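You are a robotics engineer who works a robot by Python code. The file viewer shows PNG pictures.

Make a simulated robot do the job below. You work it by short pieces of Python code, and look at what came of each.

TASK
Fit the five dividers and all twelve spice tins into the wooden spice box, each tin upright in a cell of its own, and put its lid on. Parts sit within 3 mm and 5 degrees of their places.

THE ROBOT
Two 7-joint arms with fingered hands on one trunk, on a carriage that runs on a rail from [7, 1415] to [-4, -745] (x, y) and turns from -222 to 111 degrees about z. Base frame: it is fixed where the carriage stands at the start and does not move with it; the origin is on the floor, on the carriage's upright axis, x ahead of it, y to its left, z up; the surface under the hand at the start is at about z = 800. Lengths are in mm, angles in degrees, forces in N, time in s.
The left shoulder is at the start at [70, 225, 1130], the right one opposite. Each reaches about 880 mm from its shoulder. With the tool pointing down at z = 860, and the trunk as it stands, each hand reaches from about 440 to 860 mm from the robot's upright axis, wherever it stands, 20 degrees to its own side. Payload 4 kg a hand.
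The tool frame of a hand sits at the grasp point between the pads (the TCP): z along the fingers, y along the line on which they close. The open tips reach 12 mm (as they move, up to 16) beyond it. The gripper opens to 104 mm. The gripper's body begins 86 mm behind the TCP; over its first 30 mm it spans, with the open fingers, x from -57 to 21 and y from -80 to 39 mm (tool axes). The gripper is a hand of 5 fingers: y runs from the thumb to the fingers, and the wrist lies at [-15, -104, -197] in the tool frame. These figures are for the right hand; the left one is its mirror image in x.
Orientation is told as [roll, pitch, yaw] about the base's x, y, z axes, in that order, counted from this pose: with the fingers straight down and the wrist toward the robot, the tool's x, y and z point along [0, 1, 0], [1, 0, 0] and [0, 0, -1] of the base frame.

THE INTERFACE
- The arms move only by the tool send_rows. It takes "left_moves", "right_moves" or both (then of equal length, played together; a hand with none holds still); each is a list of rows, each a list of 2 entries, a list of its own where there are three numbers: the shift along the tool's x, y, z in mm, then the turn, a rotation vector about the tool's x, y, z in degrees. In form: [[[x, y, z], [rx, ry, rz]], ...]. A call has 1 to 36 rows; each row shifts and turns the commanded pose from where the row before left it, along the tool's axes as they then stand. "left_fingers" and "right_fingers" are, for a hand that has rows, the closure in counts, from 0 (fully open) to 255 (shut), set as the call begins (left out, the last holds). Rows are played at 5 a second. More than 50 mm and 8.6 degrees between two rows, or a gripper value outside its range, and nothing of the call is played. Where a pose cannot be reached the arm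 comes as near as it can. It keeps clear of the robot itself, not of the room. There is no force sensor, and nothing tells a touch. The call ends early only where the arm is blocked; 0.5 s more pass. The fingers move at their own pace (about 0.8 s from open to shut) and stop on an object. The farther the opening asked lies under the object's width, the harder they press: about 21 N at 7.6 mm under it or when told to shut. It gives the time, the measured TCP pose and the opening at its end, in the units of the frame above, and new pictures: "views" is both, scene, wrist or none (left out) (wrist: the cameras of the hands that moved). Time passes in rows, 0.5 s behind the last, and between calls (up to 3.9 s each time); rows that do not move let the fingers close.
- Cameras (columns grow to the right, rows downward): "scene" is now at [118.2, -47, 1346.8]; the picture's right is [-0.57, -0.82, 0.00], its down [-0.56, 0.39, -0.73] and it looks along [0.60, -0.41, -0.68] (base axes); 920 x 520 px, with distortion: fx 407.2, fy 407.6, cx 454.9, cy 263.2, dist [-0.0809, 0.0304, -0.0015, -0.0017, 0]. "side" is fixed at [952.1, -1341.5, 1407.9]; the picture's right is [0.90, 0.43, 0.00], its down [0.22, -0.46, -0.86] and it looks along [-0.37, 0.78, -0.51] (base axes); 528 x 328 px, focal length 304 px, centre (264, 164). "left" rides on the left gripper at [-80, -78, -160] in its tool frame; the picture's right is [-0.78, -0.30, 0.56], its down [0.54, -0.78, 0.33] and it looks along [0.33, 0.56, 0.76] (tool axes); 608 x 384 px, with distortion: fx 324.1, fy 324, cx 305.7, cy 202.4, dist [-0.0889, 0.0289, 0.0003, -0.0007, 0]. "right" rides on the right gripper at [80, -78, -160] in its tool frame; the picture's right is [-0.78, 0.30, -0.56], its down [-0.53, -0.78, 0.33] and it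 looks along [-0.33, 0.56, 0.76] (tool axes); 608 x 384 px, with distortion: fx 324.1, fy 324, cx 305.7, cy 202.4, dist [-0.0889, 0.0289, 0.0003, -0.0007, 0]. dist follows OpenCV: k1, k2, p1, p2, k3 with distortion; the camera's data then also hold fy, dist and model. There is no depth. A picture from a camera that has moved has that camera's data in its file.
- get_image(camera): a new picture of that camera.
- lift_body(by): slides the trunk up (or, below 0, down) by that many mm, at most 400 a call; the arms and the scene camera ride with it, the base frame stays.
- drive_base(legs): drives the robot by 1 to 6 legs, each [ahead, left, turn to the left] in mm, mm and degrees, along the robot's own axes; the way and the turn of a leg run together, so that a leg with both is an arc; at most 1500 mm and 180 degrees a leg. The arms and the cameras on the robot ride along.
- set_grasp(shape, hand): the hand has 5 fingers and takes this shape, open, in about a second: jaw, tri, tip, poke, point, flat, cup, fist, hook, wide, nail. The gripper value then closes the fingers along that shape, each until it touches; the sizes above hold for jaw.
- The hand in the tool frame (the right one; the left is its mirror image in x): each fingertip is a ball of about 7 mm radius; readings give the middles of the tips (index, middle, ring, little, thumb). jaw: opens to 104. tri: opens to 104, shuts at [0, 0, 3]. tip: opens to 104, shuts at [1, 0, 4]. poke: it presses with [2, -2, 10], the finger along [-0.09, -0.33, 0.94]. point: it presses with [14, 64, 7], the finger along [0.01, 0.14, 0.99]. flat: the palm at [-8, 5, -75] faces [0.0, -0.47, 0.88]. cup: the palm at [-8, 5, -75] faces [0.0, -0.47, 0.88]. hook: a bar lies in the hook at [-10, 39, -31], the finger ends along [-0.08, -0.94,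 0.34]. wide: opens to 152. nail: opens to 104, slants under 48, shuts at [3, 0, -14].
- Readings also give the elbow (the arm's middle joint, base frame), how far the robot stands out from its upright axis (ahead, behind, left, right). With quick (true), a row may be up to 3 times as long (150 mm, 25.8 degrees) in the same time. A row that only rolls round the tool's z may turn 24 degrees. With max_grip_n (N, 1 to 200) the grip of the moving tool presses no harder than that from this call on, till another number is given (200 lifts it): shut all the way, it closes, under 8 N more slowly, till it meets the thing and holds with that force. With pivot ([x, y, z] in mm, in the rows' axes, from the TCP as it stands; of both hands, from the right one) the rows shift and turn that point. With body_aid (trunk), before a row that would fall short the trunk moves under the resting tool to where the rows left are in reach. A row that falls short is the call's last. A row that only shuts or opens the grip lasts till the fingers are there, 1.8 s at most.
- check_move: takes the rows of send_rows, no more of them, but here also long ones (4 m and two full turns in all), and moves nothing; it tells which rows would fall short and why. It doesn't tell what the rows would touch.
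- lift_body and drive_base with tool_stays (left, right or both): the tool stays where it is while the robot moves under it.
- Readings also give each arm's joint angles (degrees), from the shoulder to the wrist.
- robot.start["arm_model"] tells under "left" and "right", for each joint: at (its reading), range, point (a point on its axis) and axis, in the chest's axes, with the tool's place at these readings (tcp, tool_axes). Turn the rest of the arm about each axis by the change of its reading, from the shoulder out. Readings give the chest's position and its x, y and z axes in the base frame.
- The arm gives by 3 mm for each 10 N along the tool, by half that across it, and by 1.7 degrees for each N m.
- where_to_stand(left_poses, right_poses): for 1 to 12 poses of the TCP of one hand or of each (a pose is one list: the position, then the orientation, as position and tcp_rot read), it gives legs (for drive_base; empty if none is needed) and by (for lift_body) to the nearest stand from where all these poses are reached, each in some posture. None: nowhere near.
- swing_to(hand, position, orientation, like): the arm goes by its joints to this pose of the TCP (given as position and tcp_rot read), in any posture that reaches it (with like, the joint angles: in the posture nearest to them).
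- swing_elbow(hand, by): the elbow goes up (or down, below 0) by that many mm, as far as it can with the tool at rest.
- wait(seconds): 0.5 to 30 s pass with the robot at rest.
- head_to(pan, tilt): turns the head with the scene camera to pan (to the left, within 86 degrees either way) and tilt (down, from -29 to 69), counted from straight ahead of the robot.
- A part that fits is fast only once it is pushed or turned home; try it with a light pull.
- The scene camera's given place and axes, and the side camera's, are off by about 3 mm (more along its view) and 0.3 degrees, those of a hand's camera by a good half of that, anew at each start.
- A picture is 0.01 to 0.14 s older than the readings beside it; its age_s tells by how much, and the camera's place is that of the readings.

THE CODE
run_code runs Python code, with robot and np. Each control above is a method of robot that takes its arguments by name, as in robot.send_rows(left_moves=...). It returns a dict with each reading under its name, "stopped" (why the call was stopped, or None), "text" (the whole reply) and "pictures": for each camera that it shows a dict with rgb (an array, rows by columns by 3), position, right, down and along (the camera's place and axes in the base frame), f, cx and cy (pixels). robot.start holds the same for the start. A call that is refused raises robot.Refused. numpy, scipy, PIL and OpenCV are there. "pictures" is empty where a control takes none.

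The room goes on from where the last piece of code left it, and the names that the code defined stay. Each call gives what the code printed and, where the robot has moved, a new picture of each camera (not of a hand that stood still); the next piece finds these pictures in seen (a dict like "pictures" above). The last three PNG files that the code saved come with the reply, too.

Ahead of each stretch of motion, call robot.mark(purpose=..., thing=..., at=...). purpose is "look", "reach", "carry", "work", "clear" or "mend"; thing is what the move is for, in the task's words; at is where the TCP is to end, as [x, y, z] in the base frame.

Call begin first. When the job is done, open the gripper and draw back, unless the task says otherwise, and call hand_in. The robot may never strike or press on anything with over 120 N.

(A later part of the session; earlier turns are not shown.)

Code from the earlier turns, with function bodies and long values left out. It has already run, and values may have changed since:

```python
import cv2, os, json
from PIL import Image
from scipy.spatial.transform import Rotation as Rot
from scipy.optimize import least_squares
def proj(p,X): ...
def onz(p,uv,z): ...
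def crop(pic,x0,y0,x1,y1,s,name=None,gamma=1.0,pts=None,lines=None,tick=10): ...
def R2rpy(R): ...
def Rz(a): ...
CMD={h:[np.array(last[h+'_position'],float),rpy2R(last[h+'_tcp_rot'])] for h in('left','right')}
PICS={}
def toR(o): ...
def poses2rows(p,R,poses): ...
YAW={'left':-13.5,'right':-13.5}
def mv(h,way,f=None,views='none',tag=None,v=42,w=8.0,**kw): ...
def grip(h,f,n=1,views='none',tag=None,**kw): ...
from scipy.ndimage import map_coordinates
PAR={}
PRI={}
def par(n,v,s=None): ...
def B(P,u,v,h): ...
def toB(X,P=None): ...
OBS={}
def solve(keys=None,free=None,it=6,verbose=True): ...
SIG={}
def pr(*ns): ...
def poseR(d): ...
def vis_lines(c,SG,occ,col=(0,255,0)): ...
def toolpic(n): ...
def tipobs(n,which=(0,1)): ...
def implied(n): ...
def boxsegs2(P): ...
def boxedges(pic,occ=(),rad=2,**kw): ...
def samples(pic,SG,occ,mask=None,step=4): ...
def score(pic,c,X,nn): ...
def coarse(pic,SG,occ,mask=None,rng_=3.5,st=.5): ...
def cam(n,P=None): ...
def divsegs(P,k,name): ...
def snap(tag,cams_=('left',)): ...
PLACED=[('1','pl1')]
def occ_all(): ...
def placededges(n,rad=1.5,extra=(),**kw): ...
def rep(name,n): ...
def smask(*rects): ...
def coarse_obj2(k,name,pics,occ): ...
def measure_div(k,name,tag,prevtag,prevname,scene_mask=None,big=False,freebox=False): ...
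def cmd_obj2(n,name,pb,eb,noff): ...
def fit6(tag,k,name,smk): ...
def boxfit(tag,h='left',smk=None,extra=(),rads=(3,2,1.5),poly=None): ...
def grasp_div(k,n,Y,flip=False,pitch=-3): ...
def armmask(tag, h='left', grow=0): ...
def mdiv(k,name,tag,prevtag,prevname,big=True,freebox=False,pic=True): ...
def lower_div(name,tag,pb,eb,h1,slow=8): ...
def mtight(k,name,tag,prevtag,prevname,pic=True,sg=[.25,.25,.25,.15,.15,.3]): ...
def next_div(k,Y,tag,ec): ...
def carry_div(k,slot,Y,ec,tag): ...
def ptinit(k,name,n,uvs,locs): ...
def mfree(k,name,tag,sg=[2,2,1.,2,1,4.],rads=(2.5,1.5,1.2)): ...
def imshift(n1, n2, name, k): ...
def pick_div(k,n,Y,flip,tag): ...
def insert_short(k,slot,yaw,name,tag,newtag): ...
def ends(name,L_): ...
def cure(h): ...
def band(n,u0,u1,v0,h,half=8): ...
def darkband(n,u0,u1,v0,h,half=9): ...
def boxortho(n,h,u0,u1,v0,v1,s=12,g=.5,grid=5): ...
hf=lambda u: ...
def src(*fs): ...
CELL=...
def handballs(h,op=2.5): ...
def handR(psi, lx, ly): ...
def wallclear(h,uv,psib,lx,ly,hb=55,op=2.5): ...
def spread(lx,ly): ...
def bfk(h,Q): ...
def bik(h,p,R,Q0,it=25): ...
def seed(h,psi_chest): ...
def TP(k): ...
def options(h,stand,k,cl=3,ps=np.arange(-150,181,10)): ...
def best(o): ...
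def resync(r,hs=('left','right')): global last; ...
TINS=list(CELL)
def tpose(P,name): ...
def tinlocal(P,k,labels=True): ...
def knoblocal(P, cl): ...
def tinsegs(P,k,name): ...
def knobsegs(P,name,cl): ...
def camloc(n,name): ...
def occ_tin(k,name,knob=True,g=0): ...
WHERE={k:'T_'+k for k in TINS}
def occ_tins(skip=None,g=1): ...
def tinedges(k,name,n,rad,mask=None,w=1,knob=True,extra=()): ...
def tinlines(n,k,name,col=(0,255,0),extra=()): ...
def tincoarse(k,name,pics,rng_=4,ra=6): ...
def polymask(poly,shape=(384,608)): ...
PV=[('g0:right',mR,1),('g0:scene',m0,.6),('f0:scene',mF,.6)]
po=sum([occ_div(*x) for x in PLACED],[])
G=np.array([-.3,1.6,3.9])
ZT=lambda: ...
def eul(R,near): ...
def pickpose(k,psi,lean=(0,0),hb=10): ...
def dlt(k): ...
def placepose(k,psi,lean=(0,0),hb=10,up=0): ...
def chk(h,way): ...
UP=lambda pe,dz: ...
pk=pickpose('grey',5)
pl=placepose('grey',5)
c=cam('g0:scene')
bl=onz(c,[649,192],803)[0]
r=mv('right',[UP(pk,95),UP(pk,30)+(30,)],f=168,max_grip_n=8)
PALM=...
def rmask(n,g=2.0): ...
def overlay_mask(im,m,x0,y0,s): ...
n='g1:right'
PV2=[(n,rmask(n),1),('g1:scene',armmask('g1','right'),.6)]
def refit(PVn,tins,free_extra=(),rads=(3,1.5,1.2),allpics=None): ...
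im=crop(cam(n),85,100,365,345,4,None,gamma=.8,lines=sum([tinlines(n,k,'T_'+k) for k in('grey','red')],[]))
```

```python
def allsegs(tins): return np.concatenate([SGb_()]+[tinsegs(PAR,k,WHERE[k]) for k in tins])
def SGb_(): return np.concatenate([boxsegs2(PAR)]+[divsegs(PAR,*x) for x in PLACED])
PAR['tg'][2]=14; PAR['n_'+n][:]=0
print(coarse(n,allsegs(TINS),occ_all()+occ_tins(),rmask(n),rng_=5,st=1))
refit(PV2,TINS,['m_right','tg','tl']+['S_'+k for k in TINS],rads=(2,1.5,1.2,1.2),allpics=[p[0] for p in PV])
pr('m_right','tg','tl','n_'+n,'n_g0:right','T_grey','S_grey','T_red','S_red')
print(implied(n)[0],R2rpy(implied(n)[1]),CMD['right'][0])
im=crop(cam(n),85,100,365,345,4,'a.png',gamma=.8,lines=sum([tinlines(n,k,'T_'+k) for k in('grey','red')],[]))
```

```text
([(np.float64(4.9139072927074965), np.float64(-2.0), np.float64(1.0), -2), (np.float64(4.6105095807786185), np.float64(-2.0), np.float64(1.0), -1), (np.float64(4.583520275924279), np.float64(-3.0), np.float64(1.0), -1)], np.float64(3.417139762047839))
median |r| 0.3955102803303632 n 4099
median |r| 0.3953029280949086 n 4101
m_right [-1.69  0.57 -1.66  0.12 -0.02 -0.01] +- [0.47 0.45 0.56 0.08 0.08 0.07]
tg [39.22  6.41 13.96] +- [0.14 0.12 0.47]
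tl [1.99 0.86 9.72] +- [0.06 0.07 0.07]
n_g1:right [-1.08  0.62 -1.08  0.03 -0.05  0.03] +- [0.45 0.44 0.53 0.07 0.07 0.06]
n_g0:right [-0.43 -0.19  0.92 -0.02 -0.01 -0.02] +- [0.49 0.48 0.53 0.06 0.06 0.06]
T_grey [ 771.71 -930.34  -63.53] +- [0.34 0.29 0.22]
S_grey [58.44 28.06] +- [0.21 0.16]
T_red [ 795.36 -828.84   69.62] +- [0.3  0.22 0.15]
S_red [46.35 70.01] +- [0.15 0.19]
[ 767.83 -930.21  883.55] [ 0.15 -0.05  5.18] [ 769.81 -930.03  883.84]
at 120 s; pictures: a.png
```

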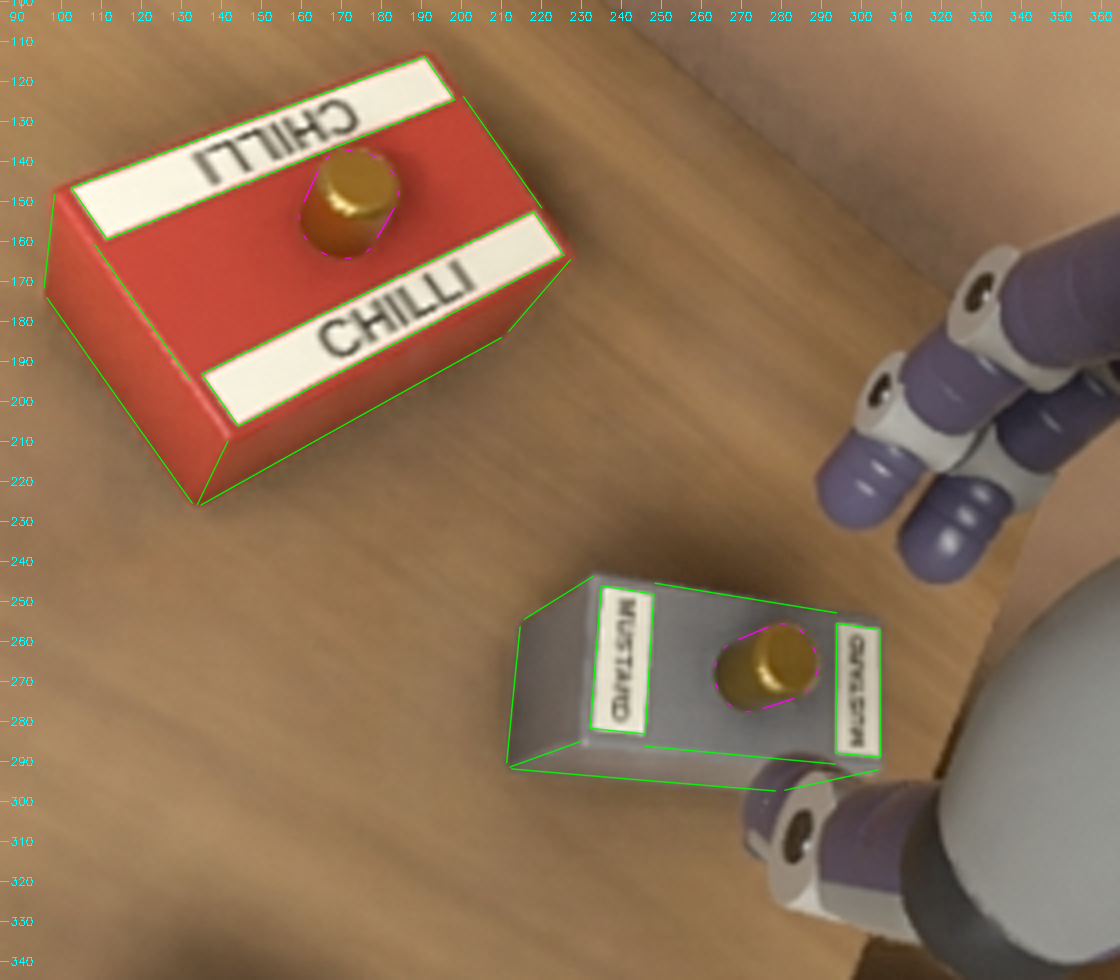

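```python
pk=pickpose('grey',5); OFF=0.75*(CMD['right'][0]-implied(n)[0]); print(pk,OFF)
mv('right',[(pk[0]+OFF,pk[1],14)])
r=grip('right',255,max_grip_n=8)
snap('g2',['scene','right'])
n='g2:right'
crop(cam(n),190,170,400,345,5,'a.png',gamma=.8,lines=tinlines(n,'grey','T_grey'));
```

```text
(array([ 770.09, -930.18,  854.18]), array([0., 0., 5.])) [1.48 0.13 0.22]
right pos [ 770.2 -931.1  852.5] rot [0.1, 0.0, 5.2] err [-1.37 -1.05 -1.9 ] [0.1  0.01 0.2 ] open 36.1 
   q [18.3, 59.5, 2.1, 62.8, 57.1, -58.0, -4.8] tips [[9.0, 24.8, 3.7], [-9.2, 25.6, 4.2], [-0.5, -25.5, 2.6]]
t 121.5 chest [-3.4, -538.6, 1191.5] stopped None
right pos [ 770.2 -931.2  852.9] rot [0.1, 0.0, 5.2] err [-1.37 -1.15 -1.5 ] [0.1  0.01 0.2 ] open 5.8 
   q [18.2, 59.6, 2.1, 62.9, 57.0, -58.0, -4.7] tips [[9.2, 5.9, 5.0], [-8.3, 10.4, 4.0], [0.4, -14.6, 3.6]]
t 123.2 chest [-3.4, -538.6, 1191.5] stopped None
at 123 s; pictures: scene, right, side, a.png
```

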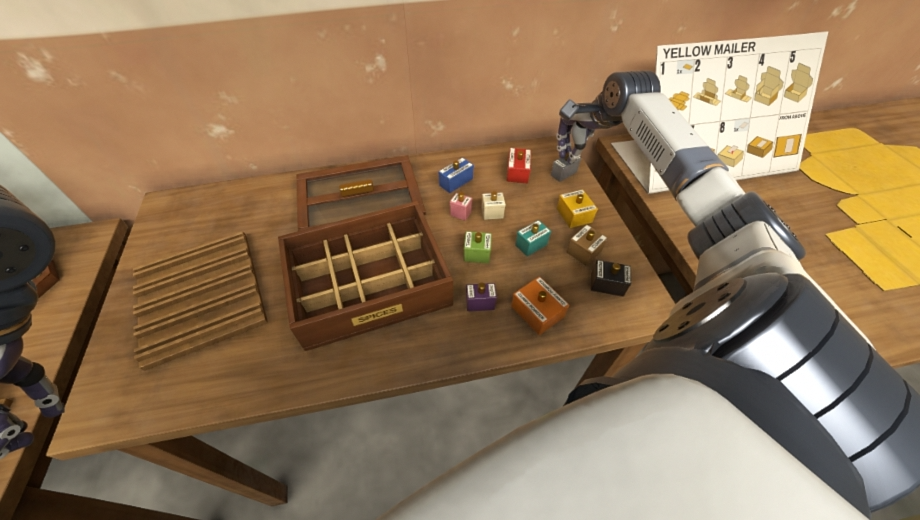

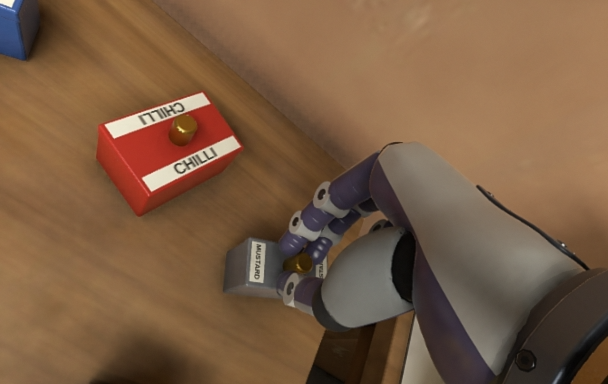

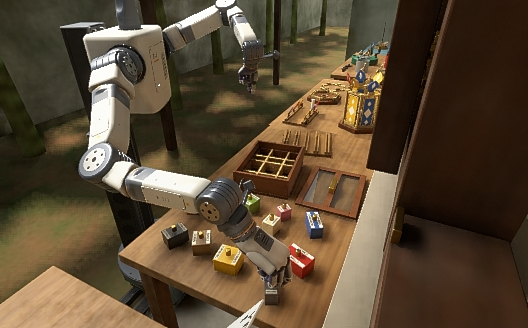

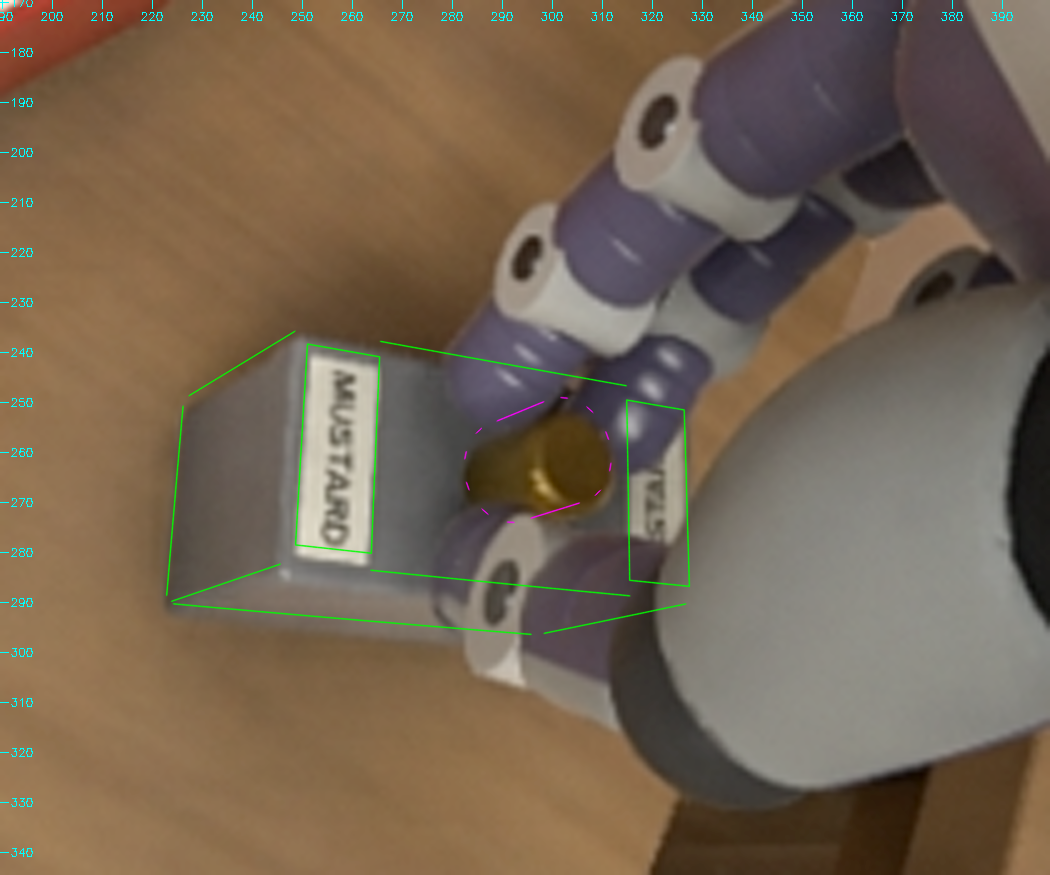

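```python
def camfit(tag,skip=None,extra=(),rng_=4,tins=None,rads=(2,1.5,1.2),scene=True,free=()):
    n=tag+':right'; s_=tag+':scene'; ts=[k for k in (tins or TINS) if k!=skip]; m=rmask(n); sm=armmask(tag,'right',4)
    b=coarse(n,allsegs(ts),occ_all()+occ_tins(g=3),m,rng_=rng_,st=1)
    PVn=[(n,m,1)]+([(s_,sm,.6)] if scene else [])
    for rad in rads:
        for n_,mk,w in PVn:
            boxedges(n_,po+occ_tins(g=2),rad,mask=mk,w=w); placededges(n_,rad,occ_tins(g=2),mask=mk,w=w)
            for k in ts: tinedges(k,WHERE[k],n_,rad,mk,w,knob=False)
        keys=[x for x in OBS if OBS[x]['pic'] in (n,s_) and not(skip and WHERE[skip] in OBS[x]['deps'])]
        solve(keys,free=['n_'+n,'n_'+s_]+list(free),it=3,verbose=False)
    pi,Ri=implied(n); rd=PICS[n]['read']
    print('cam',PAR['n_'+n].round(2),'+-',SIG['n_'+n][:3].round(2),'implied-cmd',(pi-PICS[n]['cmd']['right'][0]).round(2),'implied-read',(pi-rd['right_position']).round(2),'edges',sum(len(OBS[x]['uv']) for x in keys if OBS[x]['pic']==n))
def circ(T):
    T=np.array(T)[[0,1,4]]; A=2*(T[1:,:2]-T[0,:2]); b=(T[1:,:2]**2).sum(1)-(T[0,:2]**2).sum(); c=np.linalg.solve(A,b); return c,np.linalg.norm(T[0,:2]-c)
def tincoarse2(k,name,n,rng_=3.5,ra=8):
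    p0,R0_=tpose(PAR,name); c=cam(n); X,nn=samples(n,tinsegs(PAR,k,name),occ_tin(k,name,g=1)+occ_tins(k)+occ_all(),rmask(n,4),step=1.5); best=[]
    for da in np.arange(-ra,ra+.1,1.):
        Xr=(X-p0)@Rz(da).T+p0
        for dx in np.arange(-rng_,rng_+.1,.5):
            for dy in np.arange(-rng_,rng_+.1,.5): best.append((score(n,c,Xr+[dx,dy,0],nn),dx,dy,da))
    b=max(best); PAR[name][:2]+=b[1:3]; PAR[name][2 if len(PAR[name])==3 else 3]+=b[3]; return np.round(b,2)
def tinintool(name,n):
    pi,Ri=implied(n); p,R=tpose(PAR,name); return Ri.T@(p-pi),Ri.T@R
def tinfit(k,name,tag,sg,scene=True,rads=(1.5,1.2,1.2),co=True,**kw):
    n=tag+':right'; s_=tag+':scene'; WHERE[k]=name; d0=PAR[name].copy()
    if co: print('coarse',tincoarse2(k,name,n,**kw))
    PRI[name]=(d0,np.array(sg,float)); m=rmask(n); sm=armmask(tag,'right',0)
    for rad in rads:
        tinedges(k,name,n,rad,m,1,knob=True)
        if scene: tinedges(k,name,s_,rad,sm,.6,knob=False)
        solve([x for x in OBS if name in OBS[x]['deps']],free=[name],it=3,verbose=False)
    pt,Rt=tinintool(name,n); c,rr=circ(PICS[n]['read']['right_fingertips']); zb=np.mean([PICS[n]['read']['right_fingertips'][i][2] for i in(0,1,4)])
    ax=Rt[:,2]; hb=(zb-pt[2])/ax[2]
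    print(name,PAR[name].round(2),'+-',SIG[name].round(2),'\n  knob axis at ball height (tool)',(pt+ax*hb)[:2].round(2),'tips circle',c.round(2),round(rr,1),'balls over top',round(hb,1))
def showtin(k,tag,box=(170,160,400,360),s=5,name='a.png',g=.7,boxl=True):
    n=tag+':right'; L=tinlines(n,k,WHERE[k])
    if boxl: L+=vis_lines(cam(n),SGb_(),occ_all()+occ_tins(g=0),(0,255,255))
    return crop(cam(n),*box,s,name,gamma=g,lines=L)
camfit('g2','grey')
t=PAR['T_grey']; par('G_grey',[t[0],t[1],ZT(),t[2],0,0])
tinfit('grey','G_grey','g2',[3,3,.3,4,1,1]); print(t)
showtin('grey','g2');
```

```text
cam [-0.84  0.05 -0.56  0.05 -0.03  0.03] +- [0.22 0.25 0.25] implied-cmd [-1.23  0.46 -0.9 ] implied-read [0.15 1.61 0.59] edges 206
coarse [ 4.08 -2.5   0.   -2.  ]
G_grey [ 769.52 -930.19  840.22  -64.46   -0.5     0.39] +- [0.18 0.14 0.26 0.39 0.29 0.26] 
  knob axis at ball height (tool) [-0.56 -0.78] tips circle [-2.01 -1.43] 13.4 balls over top 9.1
[ 771.71 -930.34  -63.53]
at 123 s; pictures: a.png
```

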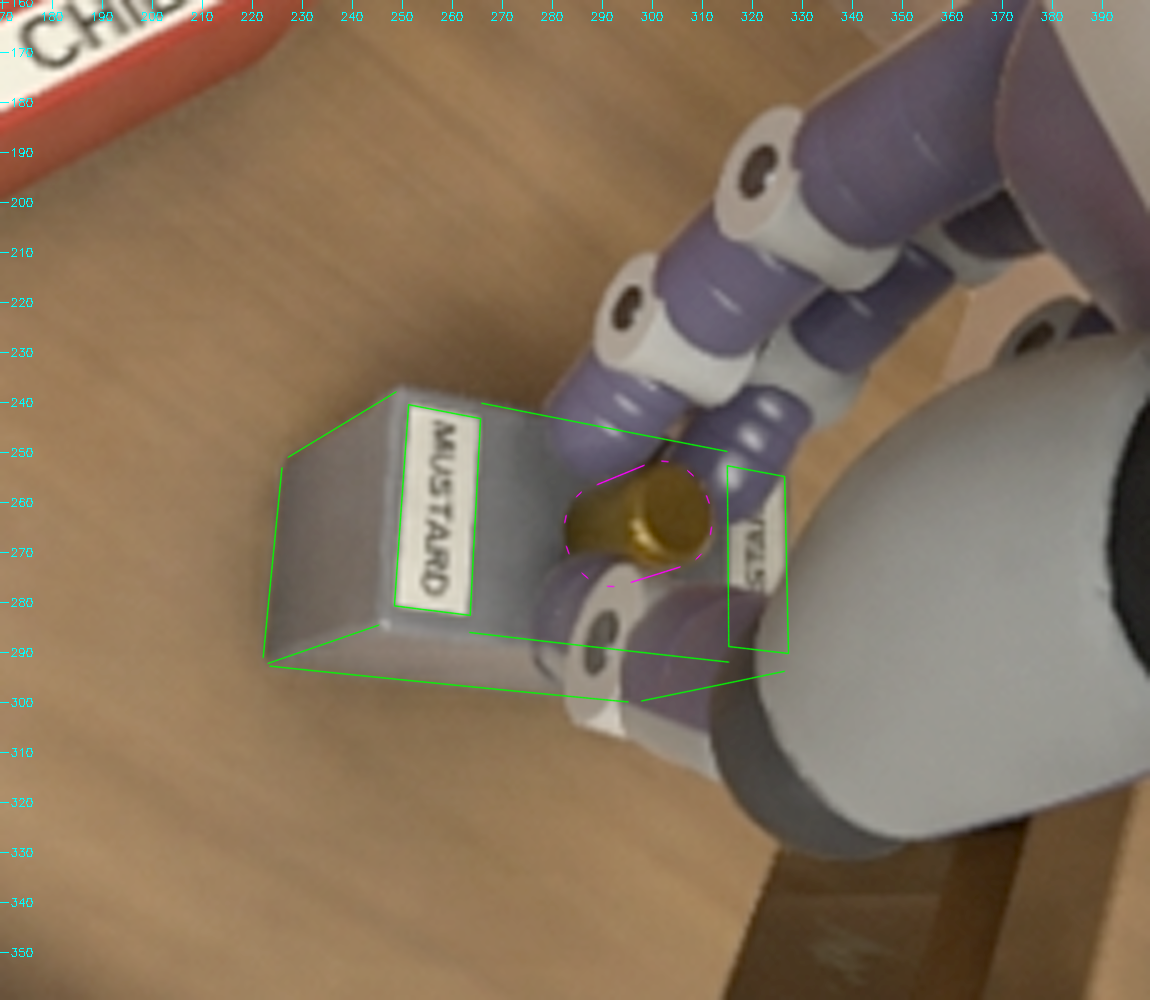

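```python
G=np.array([-1,-.8,4.0])
def cmd_tin(n,name,uvh,eb=(0,0,0),wlev=1.0):
    pi,Ri=implied(n); p,R=tpose(PAR,name); d=PAR[name]; a=PAR['box'][2]+eb[0]; a+=180*np.round((d[3]-a)/180)
    Rd=poseR([0,0,0,a,(1-wlev)*d[4]+eb[1],(1-wlev)*d[5]+eb[2]]); dR=Rd@R.T
    pc,Rc=PICS[n]['cmd']['right']; Rn=dR@Rc
    return pc+(B(PAR,*uvh)+dR@(pi-p)-pi),eul(Rn,eul(Rc,YAW['right'])[2]+a-d[3])
HS=PAR['bd'][6]+PAR['tg'][0]; print('seated top',HS)
HOV=45.6+7+PAR['tg'][0]
def carry(k,tag,zc=948,dv=(0,0)):
    n=tag+':right'; p0=CMD['right'][0].copy(); e0=cure('right'); p1,e1=cmd_tin(n,WHERE[k],(CELL[k][0]+dv[0],CELL[k][1]+dv[1],HOV),wlev=.5)
    d=p1-p0; d[2]=0; L=np.linalg.norm(d); u=d/L
    way=[(p0+[0,0,28],e0,20),(np.r_[(p0+u*18)[:2],zc-18],e0+(e1-e0)*.08,36),(np.r_[(p0+u*55)[:2],zc],e0+(e1-e0)*.22),(np.r_[(p1-u*22)[:2],zc],e0+(e1-e0)*.93),(np.r_[p1[:2],zc-16],e1,30),(p1,e1,20)]
    return way
way=carry('grey','g2'); print(way[-1])
robot.mark(purpose='carry',thing='grey spice tin',at=(way[-1][0]-[0,0,HOV-HS]).round(1).tolist())
r=mv('right',way); snap('g3',['scene','right']); print(r['right_elbow'])
```

```text
seated top 48.25666538720796
(array([ 562.29, -438.46,  907.06]), array([-0.09, -0.3 , 77.34]), 20)
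right pos [ 560.7 -437.6  908.2] rot [0.0, -0.3, 77.3] err [-1.59  0.86  1.14] [ 0.02  0.09 -0.04] open 4.8 
   q [37.6, 35.1, -31.2, 104.2, 60.2, -79.2, -12.8] tips [[8.9, 4.7, 3.1], [-8.3, 9.8, 4.8], [0.3, -10.9, 3.2]]
t 127.5 chest [-3.4, -538.4, 1191.5] stopped None
[405.2, -803.3, 976.9]
at 128 s; pictures: scene, right, side
```

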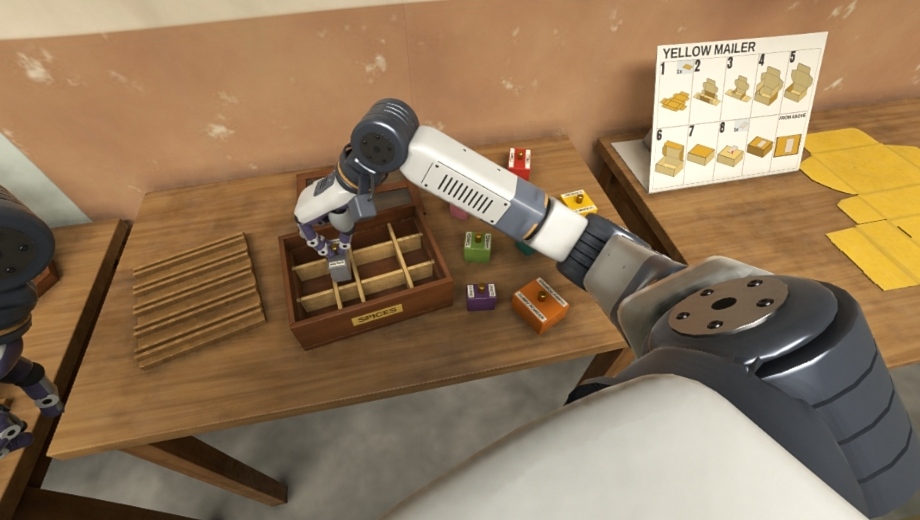

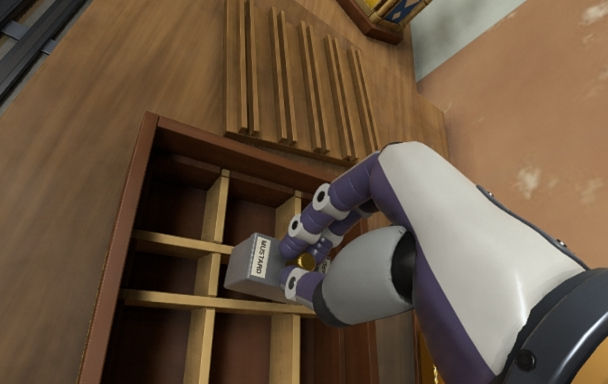

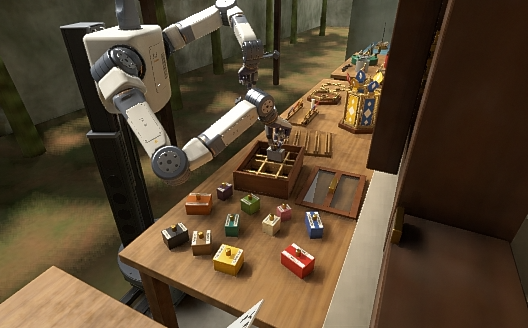

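```python
def heldtin(k,name,tag,ptag,pname):
    pt,Rt=tinintool(pname,ptag+':right'); pi,Ri=implied(tag+':right'); R=Ri@Rt
    par(name,np.r_[pi+Ri@pt,Rot.from_matrix(R).as_euler('ZXY',degrees=True)]); WHERE[k]=name
def inboxT(name):
    p,R=tpose(PAR,name); d=PAR[name]; e=np.r_[(d[3]-PAR['box'][2]+90)%180-90]; zb=Rz(PAR['box'][2]).T@R[:,2]
    return toB(p),e[0],np.degrees(zb[:2]),toB(p-R[:,2]*PAR['tg'][0])
def tinrep(k):
    top,yaw,lean,bot=inboxT(WHERE[k]); p,R=tpose(PAR,WHERE[k]); a,b=PAR['S_'+k]/2
    C=np.array([toB(p+R@[s*a,t*b,-PAR['tg'][0]]) for s in(1,-1) for t in(1,-1)]); u,v=CELL[k]
    U=UW[u]; V=VW[v]
    print(k,'top',top.round(2),'yaw %.1f'%yaw,'top leans (u,v) deg',lean.round(1),'bottom off centre',(bot[:2]-[np.mean(U),np.mean(V)]).round(2),'low h %.1f'%C[:,2].min(),'gaps near,far,right,left',np.round([C[:,0].min()-U[0],U[1]-C[:,0].max(),C[:,1].min()-V[0],V[1]-C[:,1].max()],1))
UW={62:(42.8,81.2),5.8:(-24.9,36.7),-56.2:(-81.2,-31.0)}; VW={84.1:(55.8,112.3),33.9:(18.0,49.6),-25:(-62.2,11.9),-90.1:(-112.3,-68.3)}
snap('g3b',['scene','right'])
print(np.abs(PICS['g3b:right']['rgb'][220:310,210:340].astype(float)-PICS['g3:right']['rgb'][220:310,210:340]).mean())
heldtin('grey','H_grey','g3b','g2','G_grey'); camfit('g3b','grey'); heldtin('grey','H_grey','g3b','g2','G_grey'); print(PAR['H_grey'])
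tinfit('grey','H_grey','g3b',[2,2,1.5,8,4,4],ra=12); tinrep('grey')
showtin('grey','g3b'); crop(cam('g3b:right'),170,160,400,360,5,'b.png',gamma=.7)
crop(cam('g3b:scene'),285,205,395,305,8,'c.png',gamma=.7,lines=tinlines('g3b:scene','grey','H_grey'));
```

```text
0.8712820512820513
cam [-0.08  0.39 -0.12  0.04 -0.06  0.06] +- [0.25 0.25 0.15] implied-cmd [-1.58  0.6   0.97] implied-read [ 0.   -0.26 -0.16] edges 680
[ 561.04 -438.75  894.76    7.59   -0.18    0.26]
coarse [ 5.17  2.    0.   -8.  ]
H_grey [ 562.8  -438.06  894.69    0.74   -1.35    0.47] +- [0.3  0.27 0.68 0.33 0.3  0.31] 
  knob axis at ball height (tool) [-2.12  0.48] tips circle [-1.73  0.39] 11.5 balls over top 9.6
grey top [ 7.28 34.55 93.63] yaw -7.1 top leans (u,v) deg [0.6 1.3] bottom off centre [ 0.95 -0.13] low h 53.9 gaps near,far,right,left [ 1.  -0.9 -1.9 -1.6]
at 128 s; pictures: a.png, b.png, c.png
```

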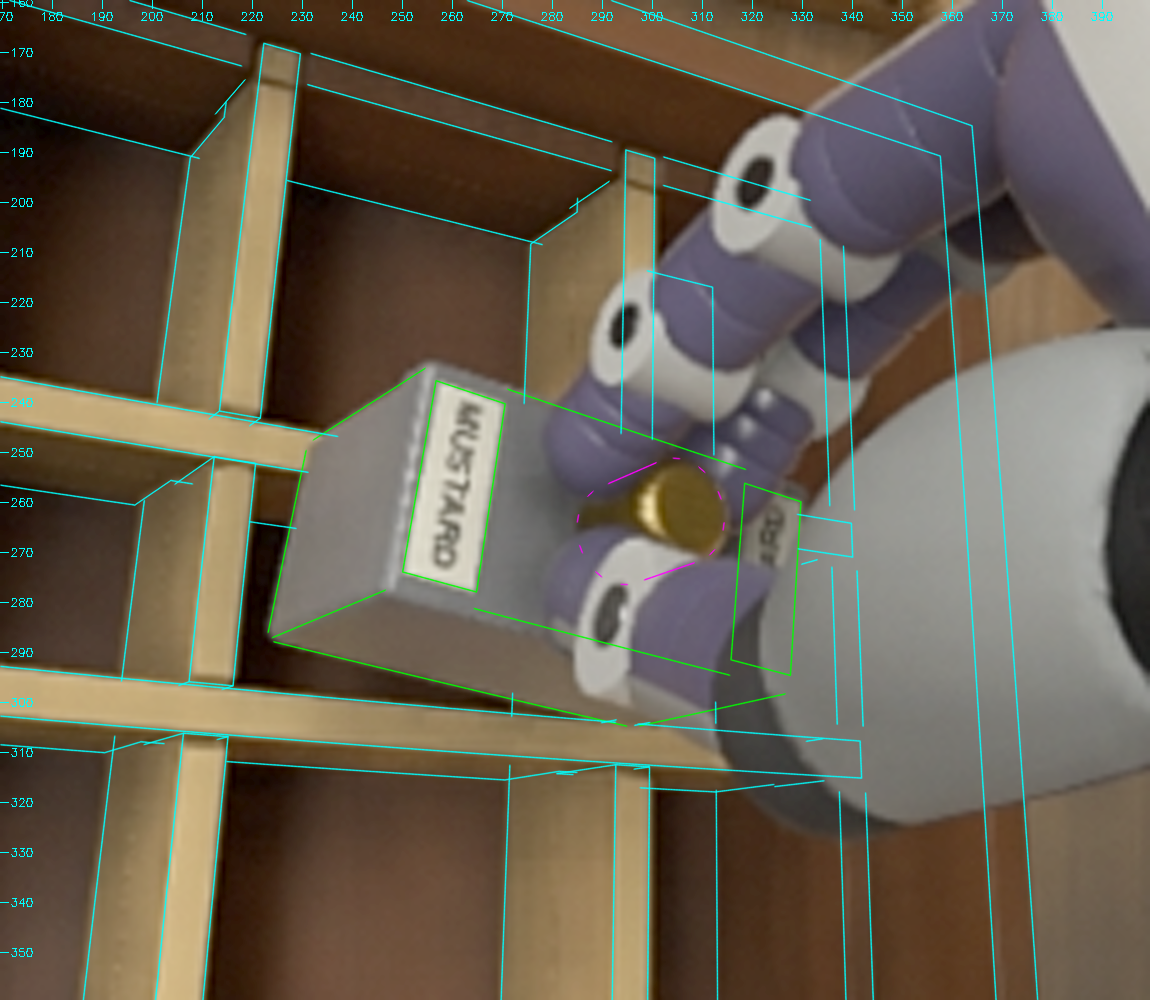

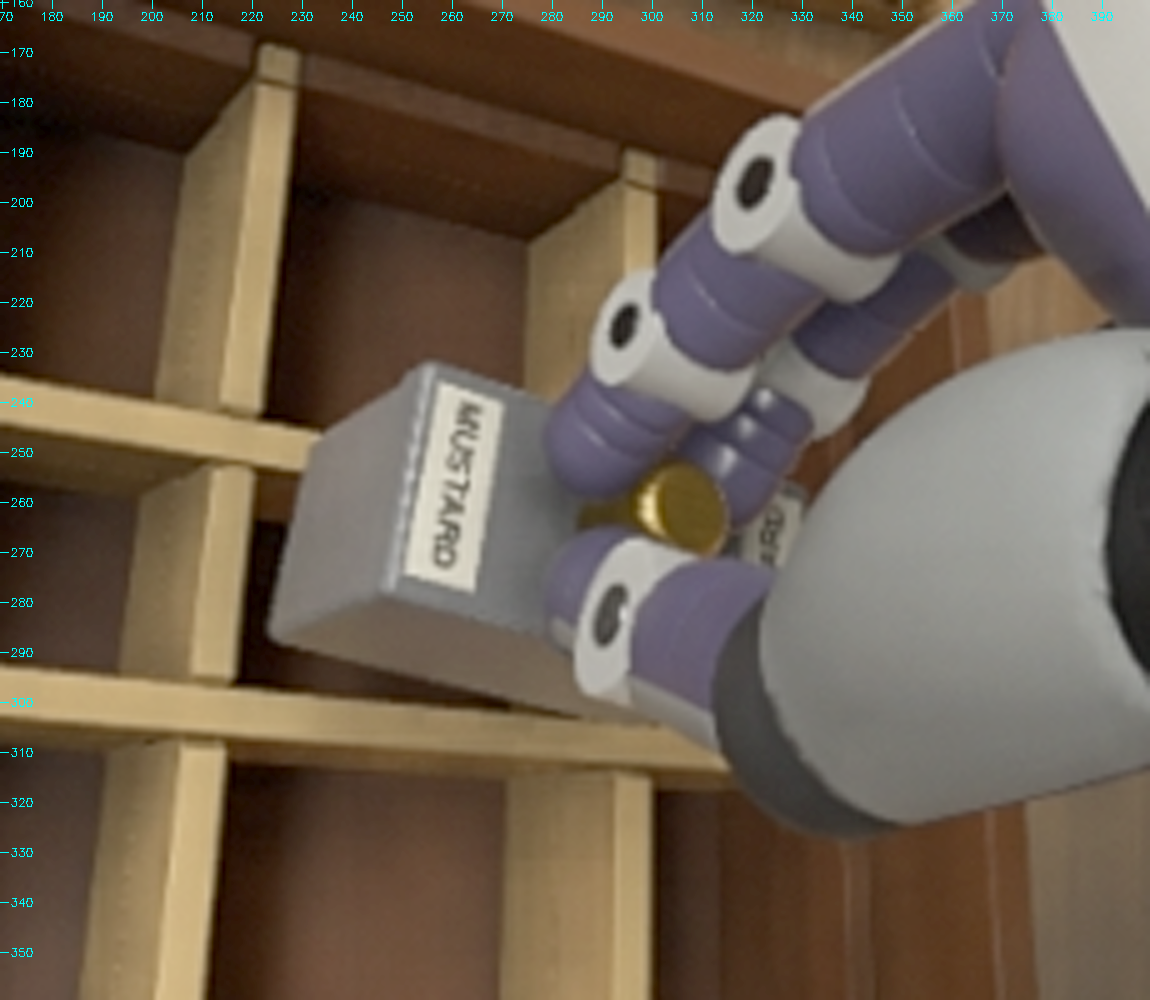

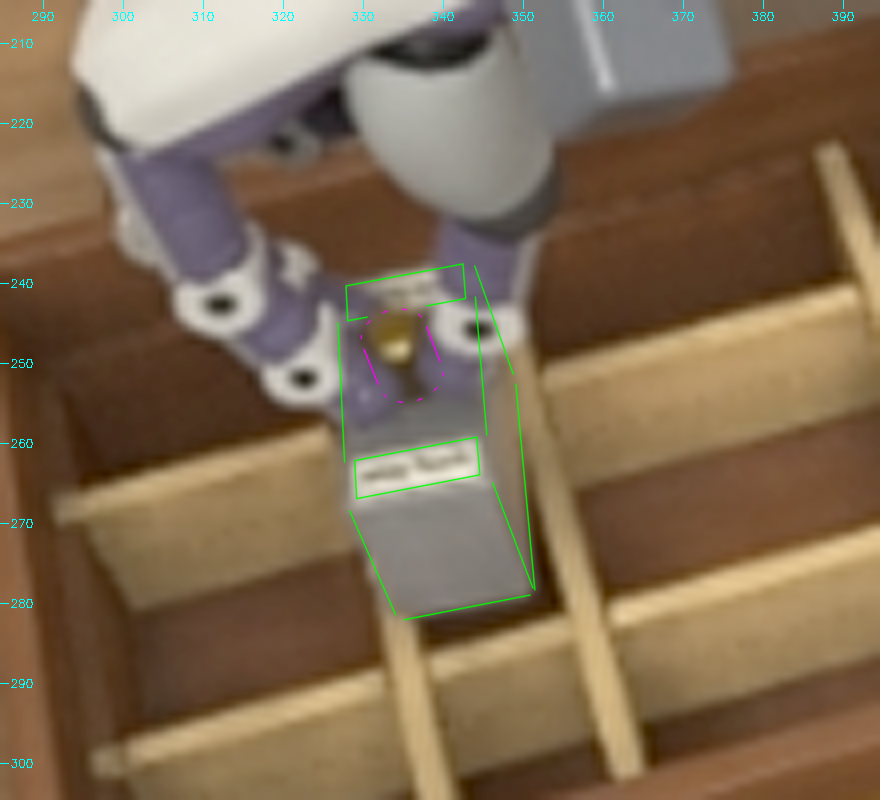

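```python
def ctr(k): u,v=CELL[k]; return np.array([np.mean(UW[u]),np.mean(VW[v])])
p1,e1=cmd_tin('g3b:right','H_grey',(*ctr('grey'),45.6+3+PAR['tg'][0]),wlev=.7); print(p1-CMD['right'][0],e1)
r=mv('right',[(p1,e1,10)]); snap('g4',['scene','right'])
def meas(k,tag,ptag,sg=[1.5,1.5,1,4,2,2],ra=5,rng_=2.5,pic=True,box=(170,160,400,360)):
    pn=WHERE[k]; name='H_%s_%s'%(k,tag)
    heldtin(k,name,tag,ptag,pn); camfit(tag,k); heldtin(k,name,tag,ptag,pn); print('rigid',np.round(np.r_[inboxT(name)[0],inboxT(name)[1],inboxT(name)[2]],2))
    tinfit(k,name,tag,sg,ra=ra,rng_=rng_); tinrep(k)
    if pic: showtin(k,tag,box,4)
meas('grey','g4','g3b')
```

```text
[-1.32 -1.42 -5.82] [-0.19 -1.3  84.48]
right pos [ 560.8 -441.1  900.9] rot [-0.1, -1.2, 84.6] err [-0.17 -1.21 -0.34] [-0.09  0.1   0.12] open 4.8 
   q [37.7, 35.5, -31.3, 101.5, 65.5, -78.5, -22.1] tips [[8.9, 4.7, 3.1], [-8.3, 9.8, 4.8], [0.3, -10.9, 3.2]]
t 128.6 chest [-3.4, -538.6, 1191.5] stopped None
cam [-0.26  0.24  0.55  0.02  0.01  0.15] +- [0.26 0.24 0.15] implied-cmd [-0.44 -0.44 -0.54] implied-read [-0.27  0.78 -0.19] edges 645
rigid [ 6.9  32.57 86.31  0.07  0.11  0.59]
coarse [ 5.01  0.   -1.   -1.  ]
H_grey_g4 [ 562.76 -440.58  887.46    7.09   -0.98    0.17] +- [0.23 0.25 0.55 0.31 0.29 0.28] 
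  knob axis at ball height (tool) [-2.23  0.04] tips circle [-1.73  0.39] 11.5 balls over top 9.5
grey top [ 6.9  32.05 86.4 ] yaw -0.8 top leans (u,v) deg [0.2 1. ] bottom off centre [ 0.87 -2.42] low h 46.9 gaps near,far,right,left [ 2.3  0.5 -1.   3.8]
at 129 s; pictures: scene, right, side, a.png
```

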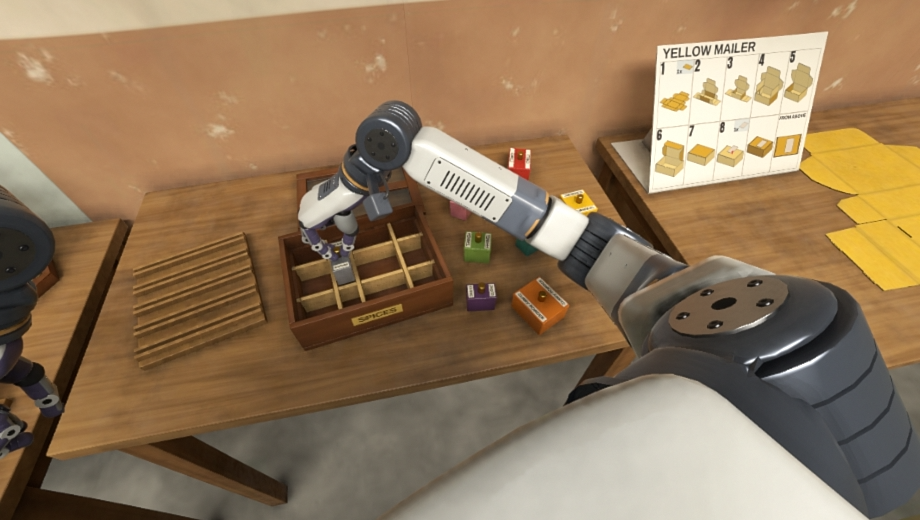

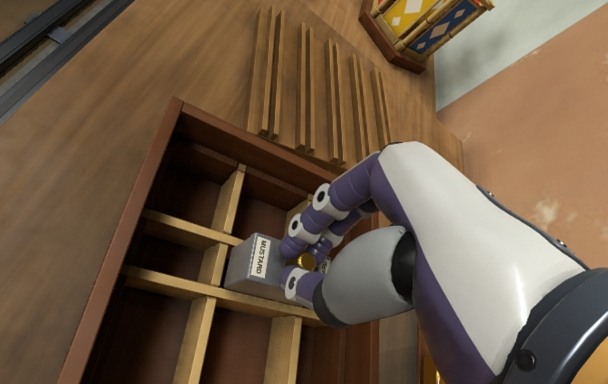

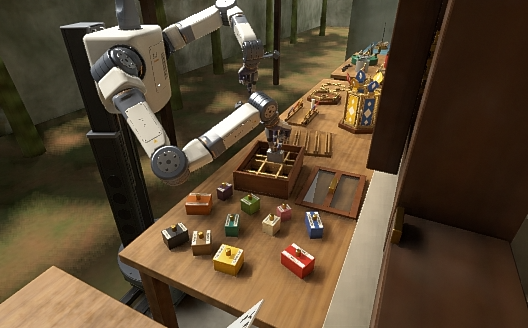

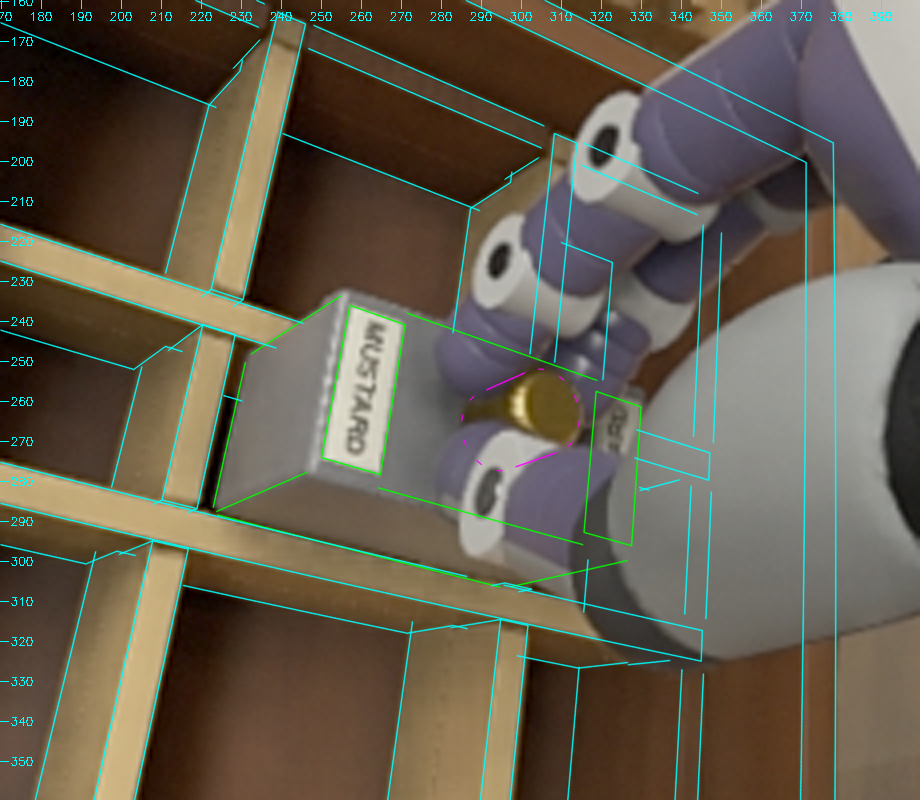

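```python
def slip(k,tag,ptag):
    # picture shift of the held tin's top between two hand pictures
    n=tag+':right'; pn=ptag+':right'; p,R=tpose(PAR,WHERE[k]); a,b=PAR['S_'+k]/2-.8
    m=polymask(proj(cam(n),np.array([[a,b,0],[a,-b,0],[-a,-b,0],[-a,b,0]])@R.T+p))&(1-rmask(n,3))
    f=lambda x:cv2.GaussianBlur(np.log(PICS[x]['rgb'].astype(np.float32).mean(2)+8),(0,0),.8)
    A,B_=f(pn),f(n); ys,xs=np.nonzero(m); c0=proj(cam(n),p)[0]
    def res(x):
        d=map_coordinates(B_,[ys+x[1]+x[2]*(xs-c0[0])/57.3,xs+x[0]-x[2]*(ys-c0[1])/57.3],order=1); a_=A[ys,xs]; M=np.c_[a_,np.ones(len(a_))]
        return d-M@np.linalg.lstsq(M,d,rcond=None)[0]
    o=least_squares(res,[.05,.05,.05],diff_step=None,x_scale=1,loss='soft_l1',f_scale=.05); return o.x.round(2),round(float(np.std(o.fun)),3)
print(slip('grey','g4','g3b'))
def nudge(du,dv,dz,dyaw=0,v=8):
    p=CMD['right'][0]; e=cure('right')+[0,0,dyaw]; d=Rz(PAR['box'][2])@[du,dv,0]
    return mv('right',[(p+d,e,3),(p+d+[0,0,dz],e,v)])
nudge(-.9,1.8,-7,.3); snap('g5',['scene','right'])
meas('grey','g5','g4',sg=[.7,.7,.7,2,1,1]); print(slip('grey','g5','g3b'))
```

```text
(array([0.05, 0.05, 0.05]), 0.028)
right pos [ 559.7 -438.4  893.4] rot [-0.1, -1.1, 85.0] err [-0.13 -0.17 -0.84] [-0.19  0.11  0.22] open 4.7 
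   q [37.2, 35.1, -31.7, 100.9, 65.3, -77.9, -22.9] tips [[8.9, 4.7, 3.1], [-8.3, 9.8, 4.8], [0.3, -10.9, 3.2]]
t 129.5 chest [-3.4, -538.6, 1191.5] stopped None
cam [-0.31  0.47  0.13  0.06 -0.04  0.06] +- [0.26 0.24 0.15] implied-cmd [-0.33  0.19 -1.08] implied-read [-0.21  0.37 -0.24] edges 672
rigid [ 6.18 34.48 78.86 -0.27  0.23  0.99]
coarse [ 5.23  0.5  -0.5   0.  ]
H_grey_g5 [ 561.75 -438.62  880.33    7.68   -1.77   -0.04] +- [0.2  0.21 0.47 0.3  0.27 0.27] 
  knob axis at ball height (tool) [-2.23 -0.19] tips circle [-1.73  0.39] 11.5 balls over top 9.1
grey top [ 6.17 34.14 79.26] yaw -0.2 top leans (u,v) deg [-0.   1.8] bottom off centre [ 0.3  -0.87] low h 39.6 gaps near,far,right,left [1.8 1.2 0.8 2.6]
(array([ 0.05,  0.2 , -0.  ]), 0.044)
at 130 s; pictures: scene, right, side, a.png
```

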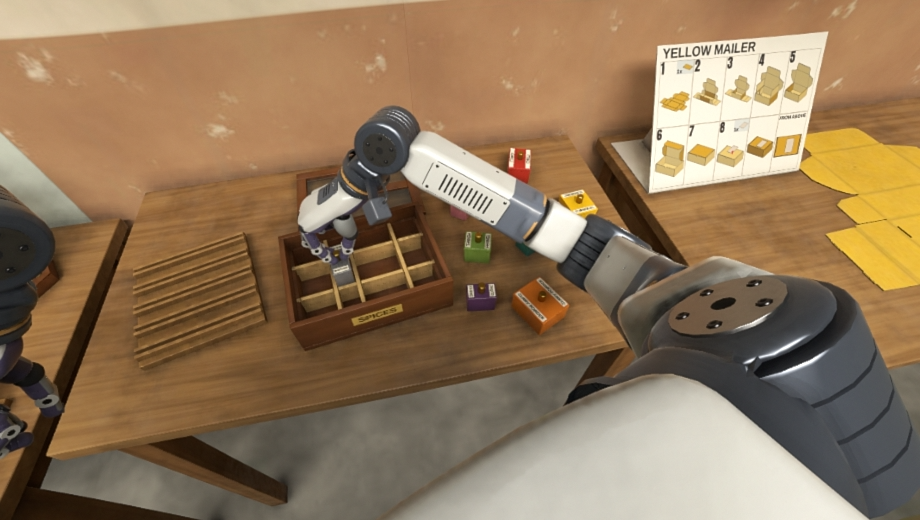

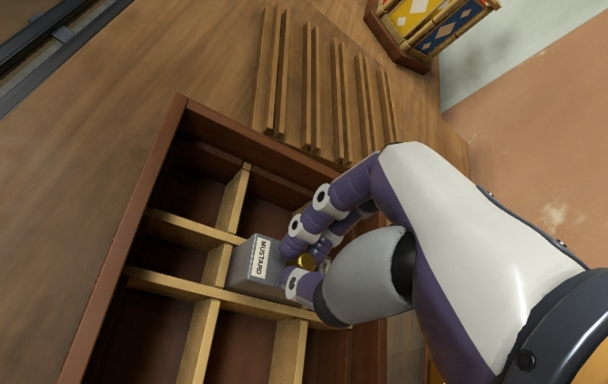

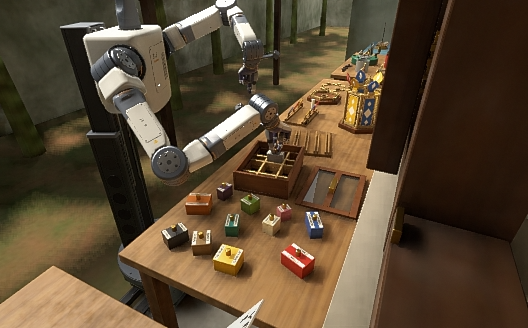

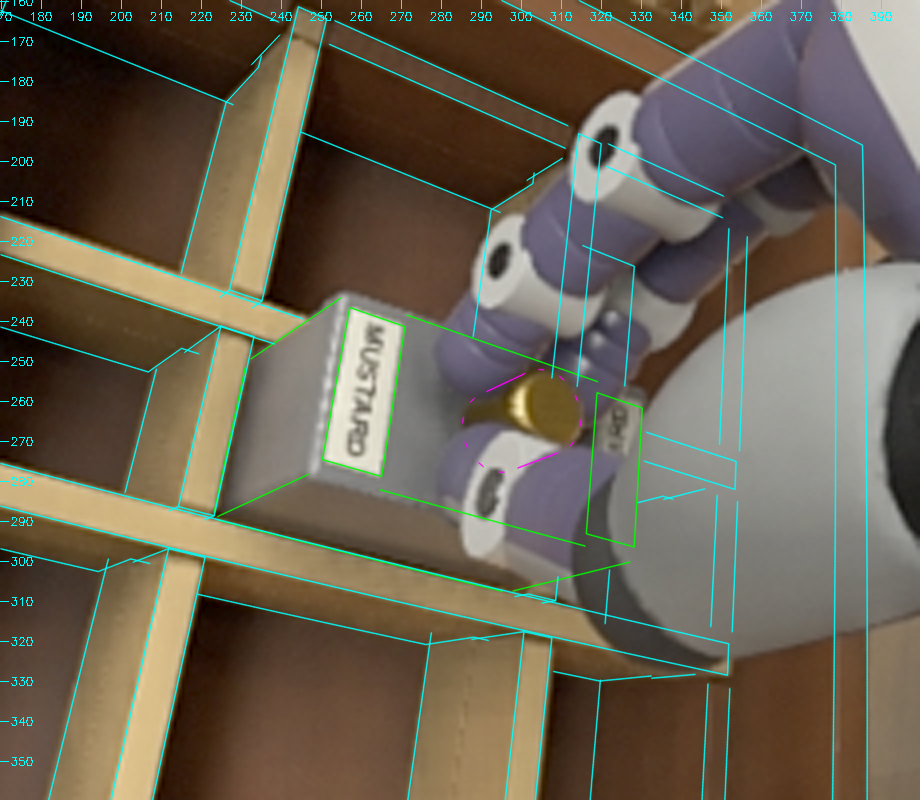

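```python
p=CMD['right'][0].copy(); e=cure('right')
r=mv('right',[(p+[0,0,-31.0],e,12)]); snap('g6',['scene','right'])
def slip(k,tag,ptag):
    n=tag+':right'; pn=ptag+':right'; p,R=tpose(PAR,WHERE[k]); a,b=PAR['S_'+k]/2-.5
    m=polymask(proj(cam(n),np.array([[a,b,0],[a,-b,0],[-a,-b,0],[-a,b,0]])@R.T+p))&(1-rmask(n,3))
    f=lambda x:cv2.GaussianBlur(np.log(PICS[x]['rgb'].astype(np.float64).mean(2)+8),(0,0),1.0)
    A,B_=f(pn),f(n); ys,xs=np.nonzero(m); c0=proj(cam(n),p)[0]; a_=A[ys,xs]; M=np.c_[a_,np.ones(len(a_))]
    def res(x):
        d=map_coordinates(B_,[ys+x[1]+x[2]*(xs-c0[0])/57.3,xs+x[0]-x[2]*(ys-c0[1])/57.3],order=1)
        return d-M@np.linalg.lstsq(M,d,rcond=None)[0]
    x=np.zeros(3)
    for _ in range(12):
        r0=res(x); J=np.array([(res(x+d)-res(x-d))/.4 for d in np.eye(3)*.2]).T; x=x-np.linalg.lstsq(J,r0,rcond=None)[0]
    return 'slip px,px,deg',x.round(2),round(float(np.std(res(x))),3)
meas('grey','g6','g5',sg=[.7,.7,.7,2,1,1]); print(slip('grey','g6','g5'))
```

```text
right pos [ 557.9 -437.7  863.6] rot [-0.2, -1.2, 85.0] err [-1.93  0.53  0.36] [-0.1   0.    0.22] open 4.5 
   q [34.6, 34.8, -32.5, 99.2, 64.0, -74.5, -25.1] tips [[8.9, 4.7, 3.1], [-9.1, 9.1, 2.7], [0.3, -10.9, 3.2]]
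t 130.8 chest [-3.5, -538.2, 1191.8] stopped None
cam [ 0.3   0.4  -0.4   0.03 -0.01  0.08] +- [0.21 0.2  0.13] implied-cmd [-1.11  0.07  1.12] implied-read [ 0.82 -0.46  0.76] edges 861
rigid [ 5.41 34.14 50.46 -0.28 -0.15  1.7 ]
coarse [ 5.2  0.5  0.  -1. ]
H_grey_g6 [ 561.03 -438.48  851.69    7.59   -1.61    0.56] +- [0.28 0.29 0.54 0.56 0.56 0.87] 
  knob axis at ball height (tool) [-2.35  0.1 ] tips circle [-1.7   0.37] 11.4 balls over top 9.7
grey top [ 5.47 34.37 50.63] yaw -0.3 top leans (u,v) deg [0.6 1.6] bottom off centre [-0.82 -0.53] low h 10.7 gaps near,far,right,left [0.7 2.3 1.1 2.2]
('slip px,px,deg', array([ 0.46, -0.2 ,  0.45]), 0.048)
at 131 s; pictures: scene, right, side, a.png
```

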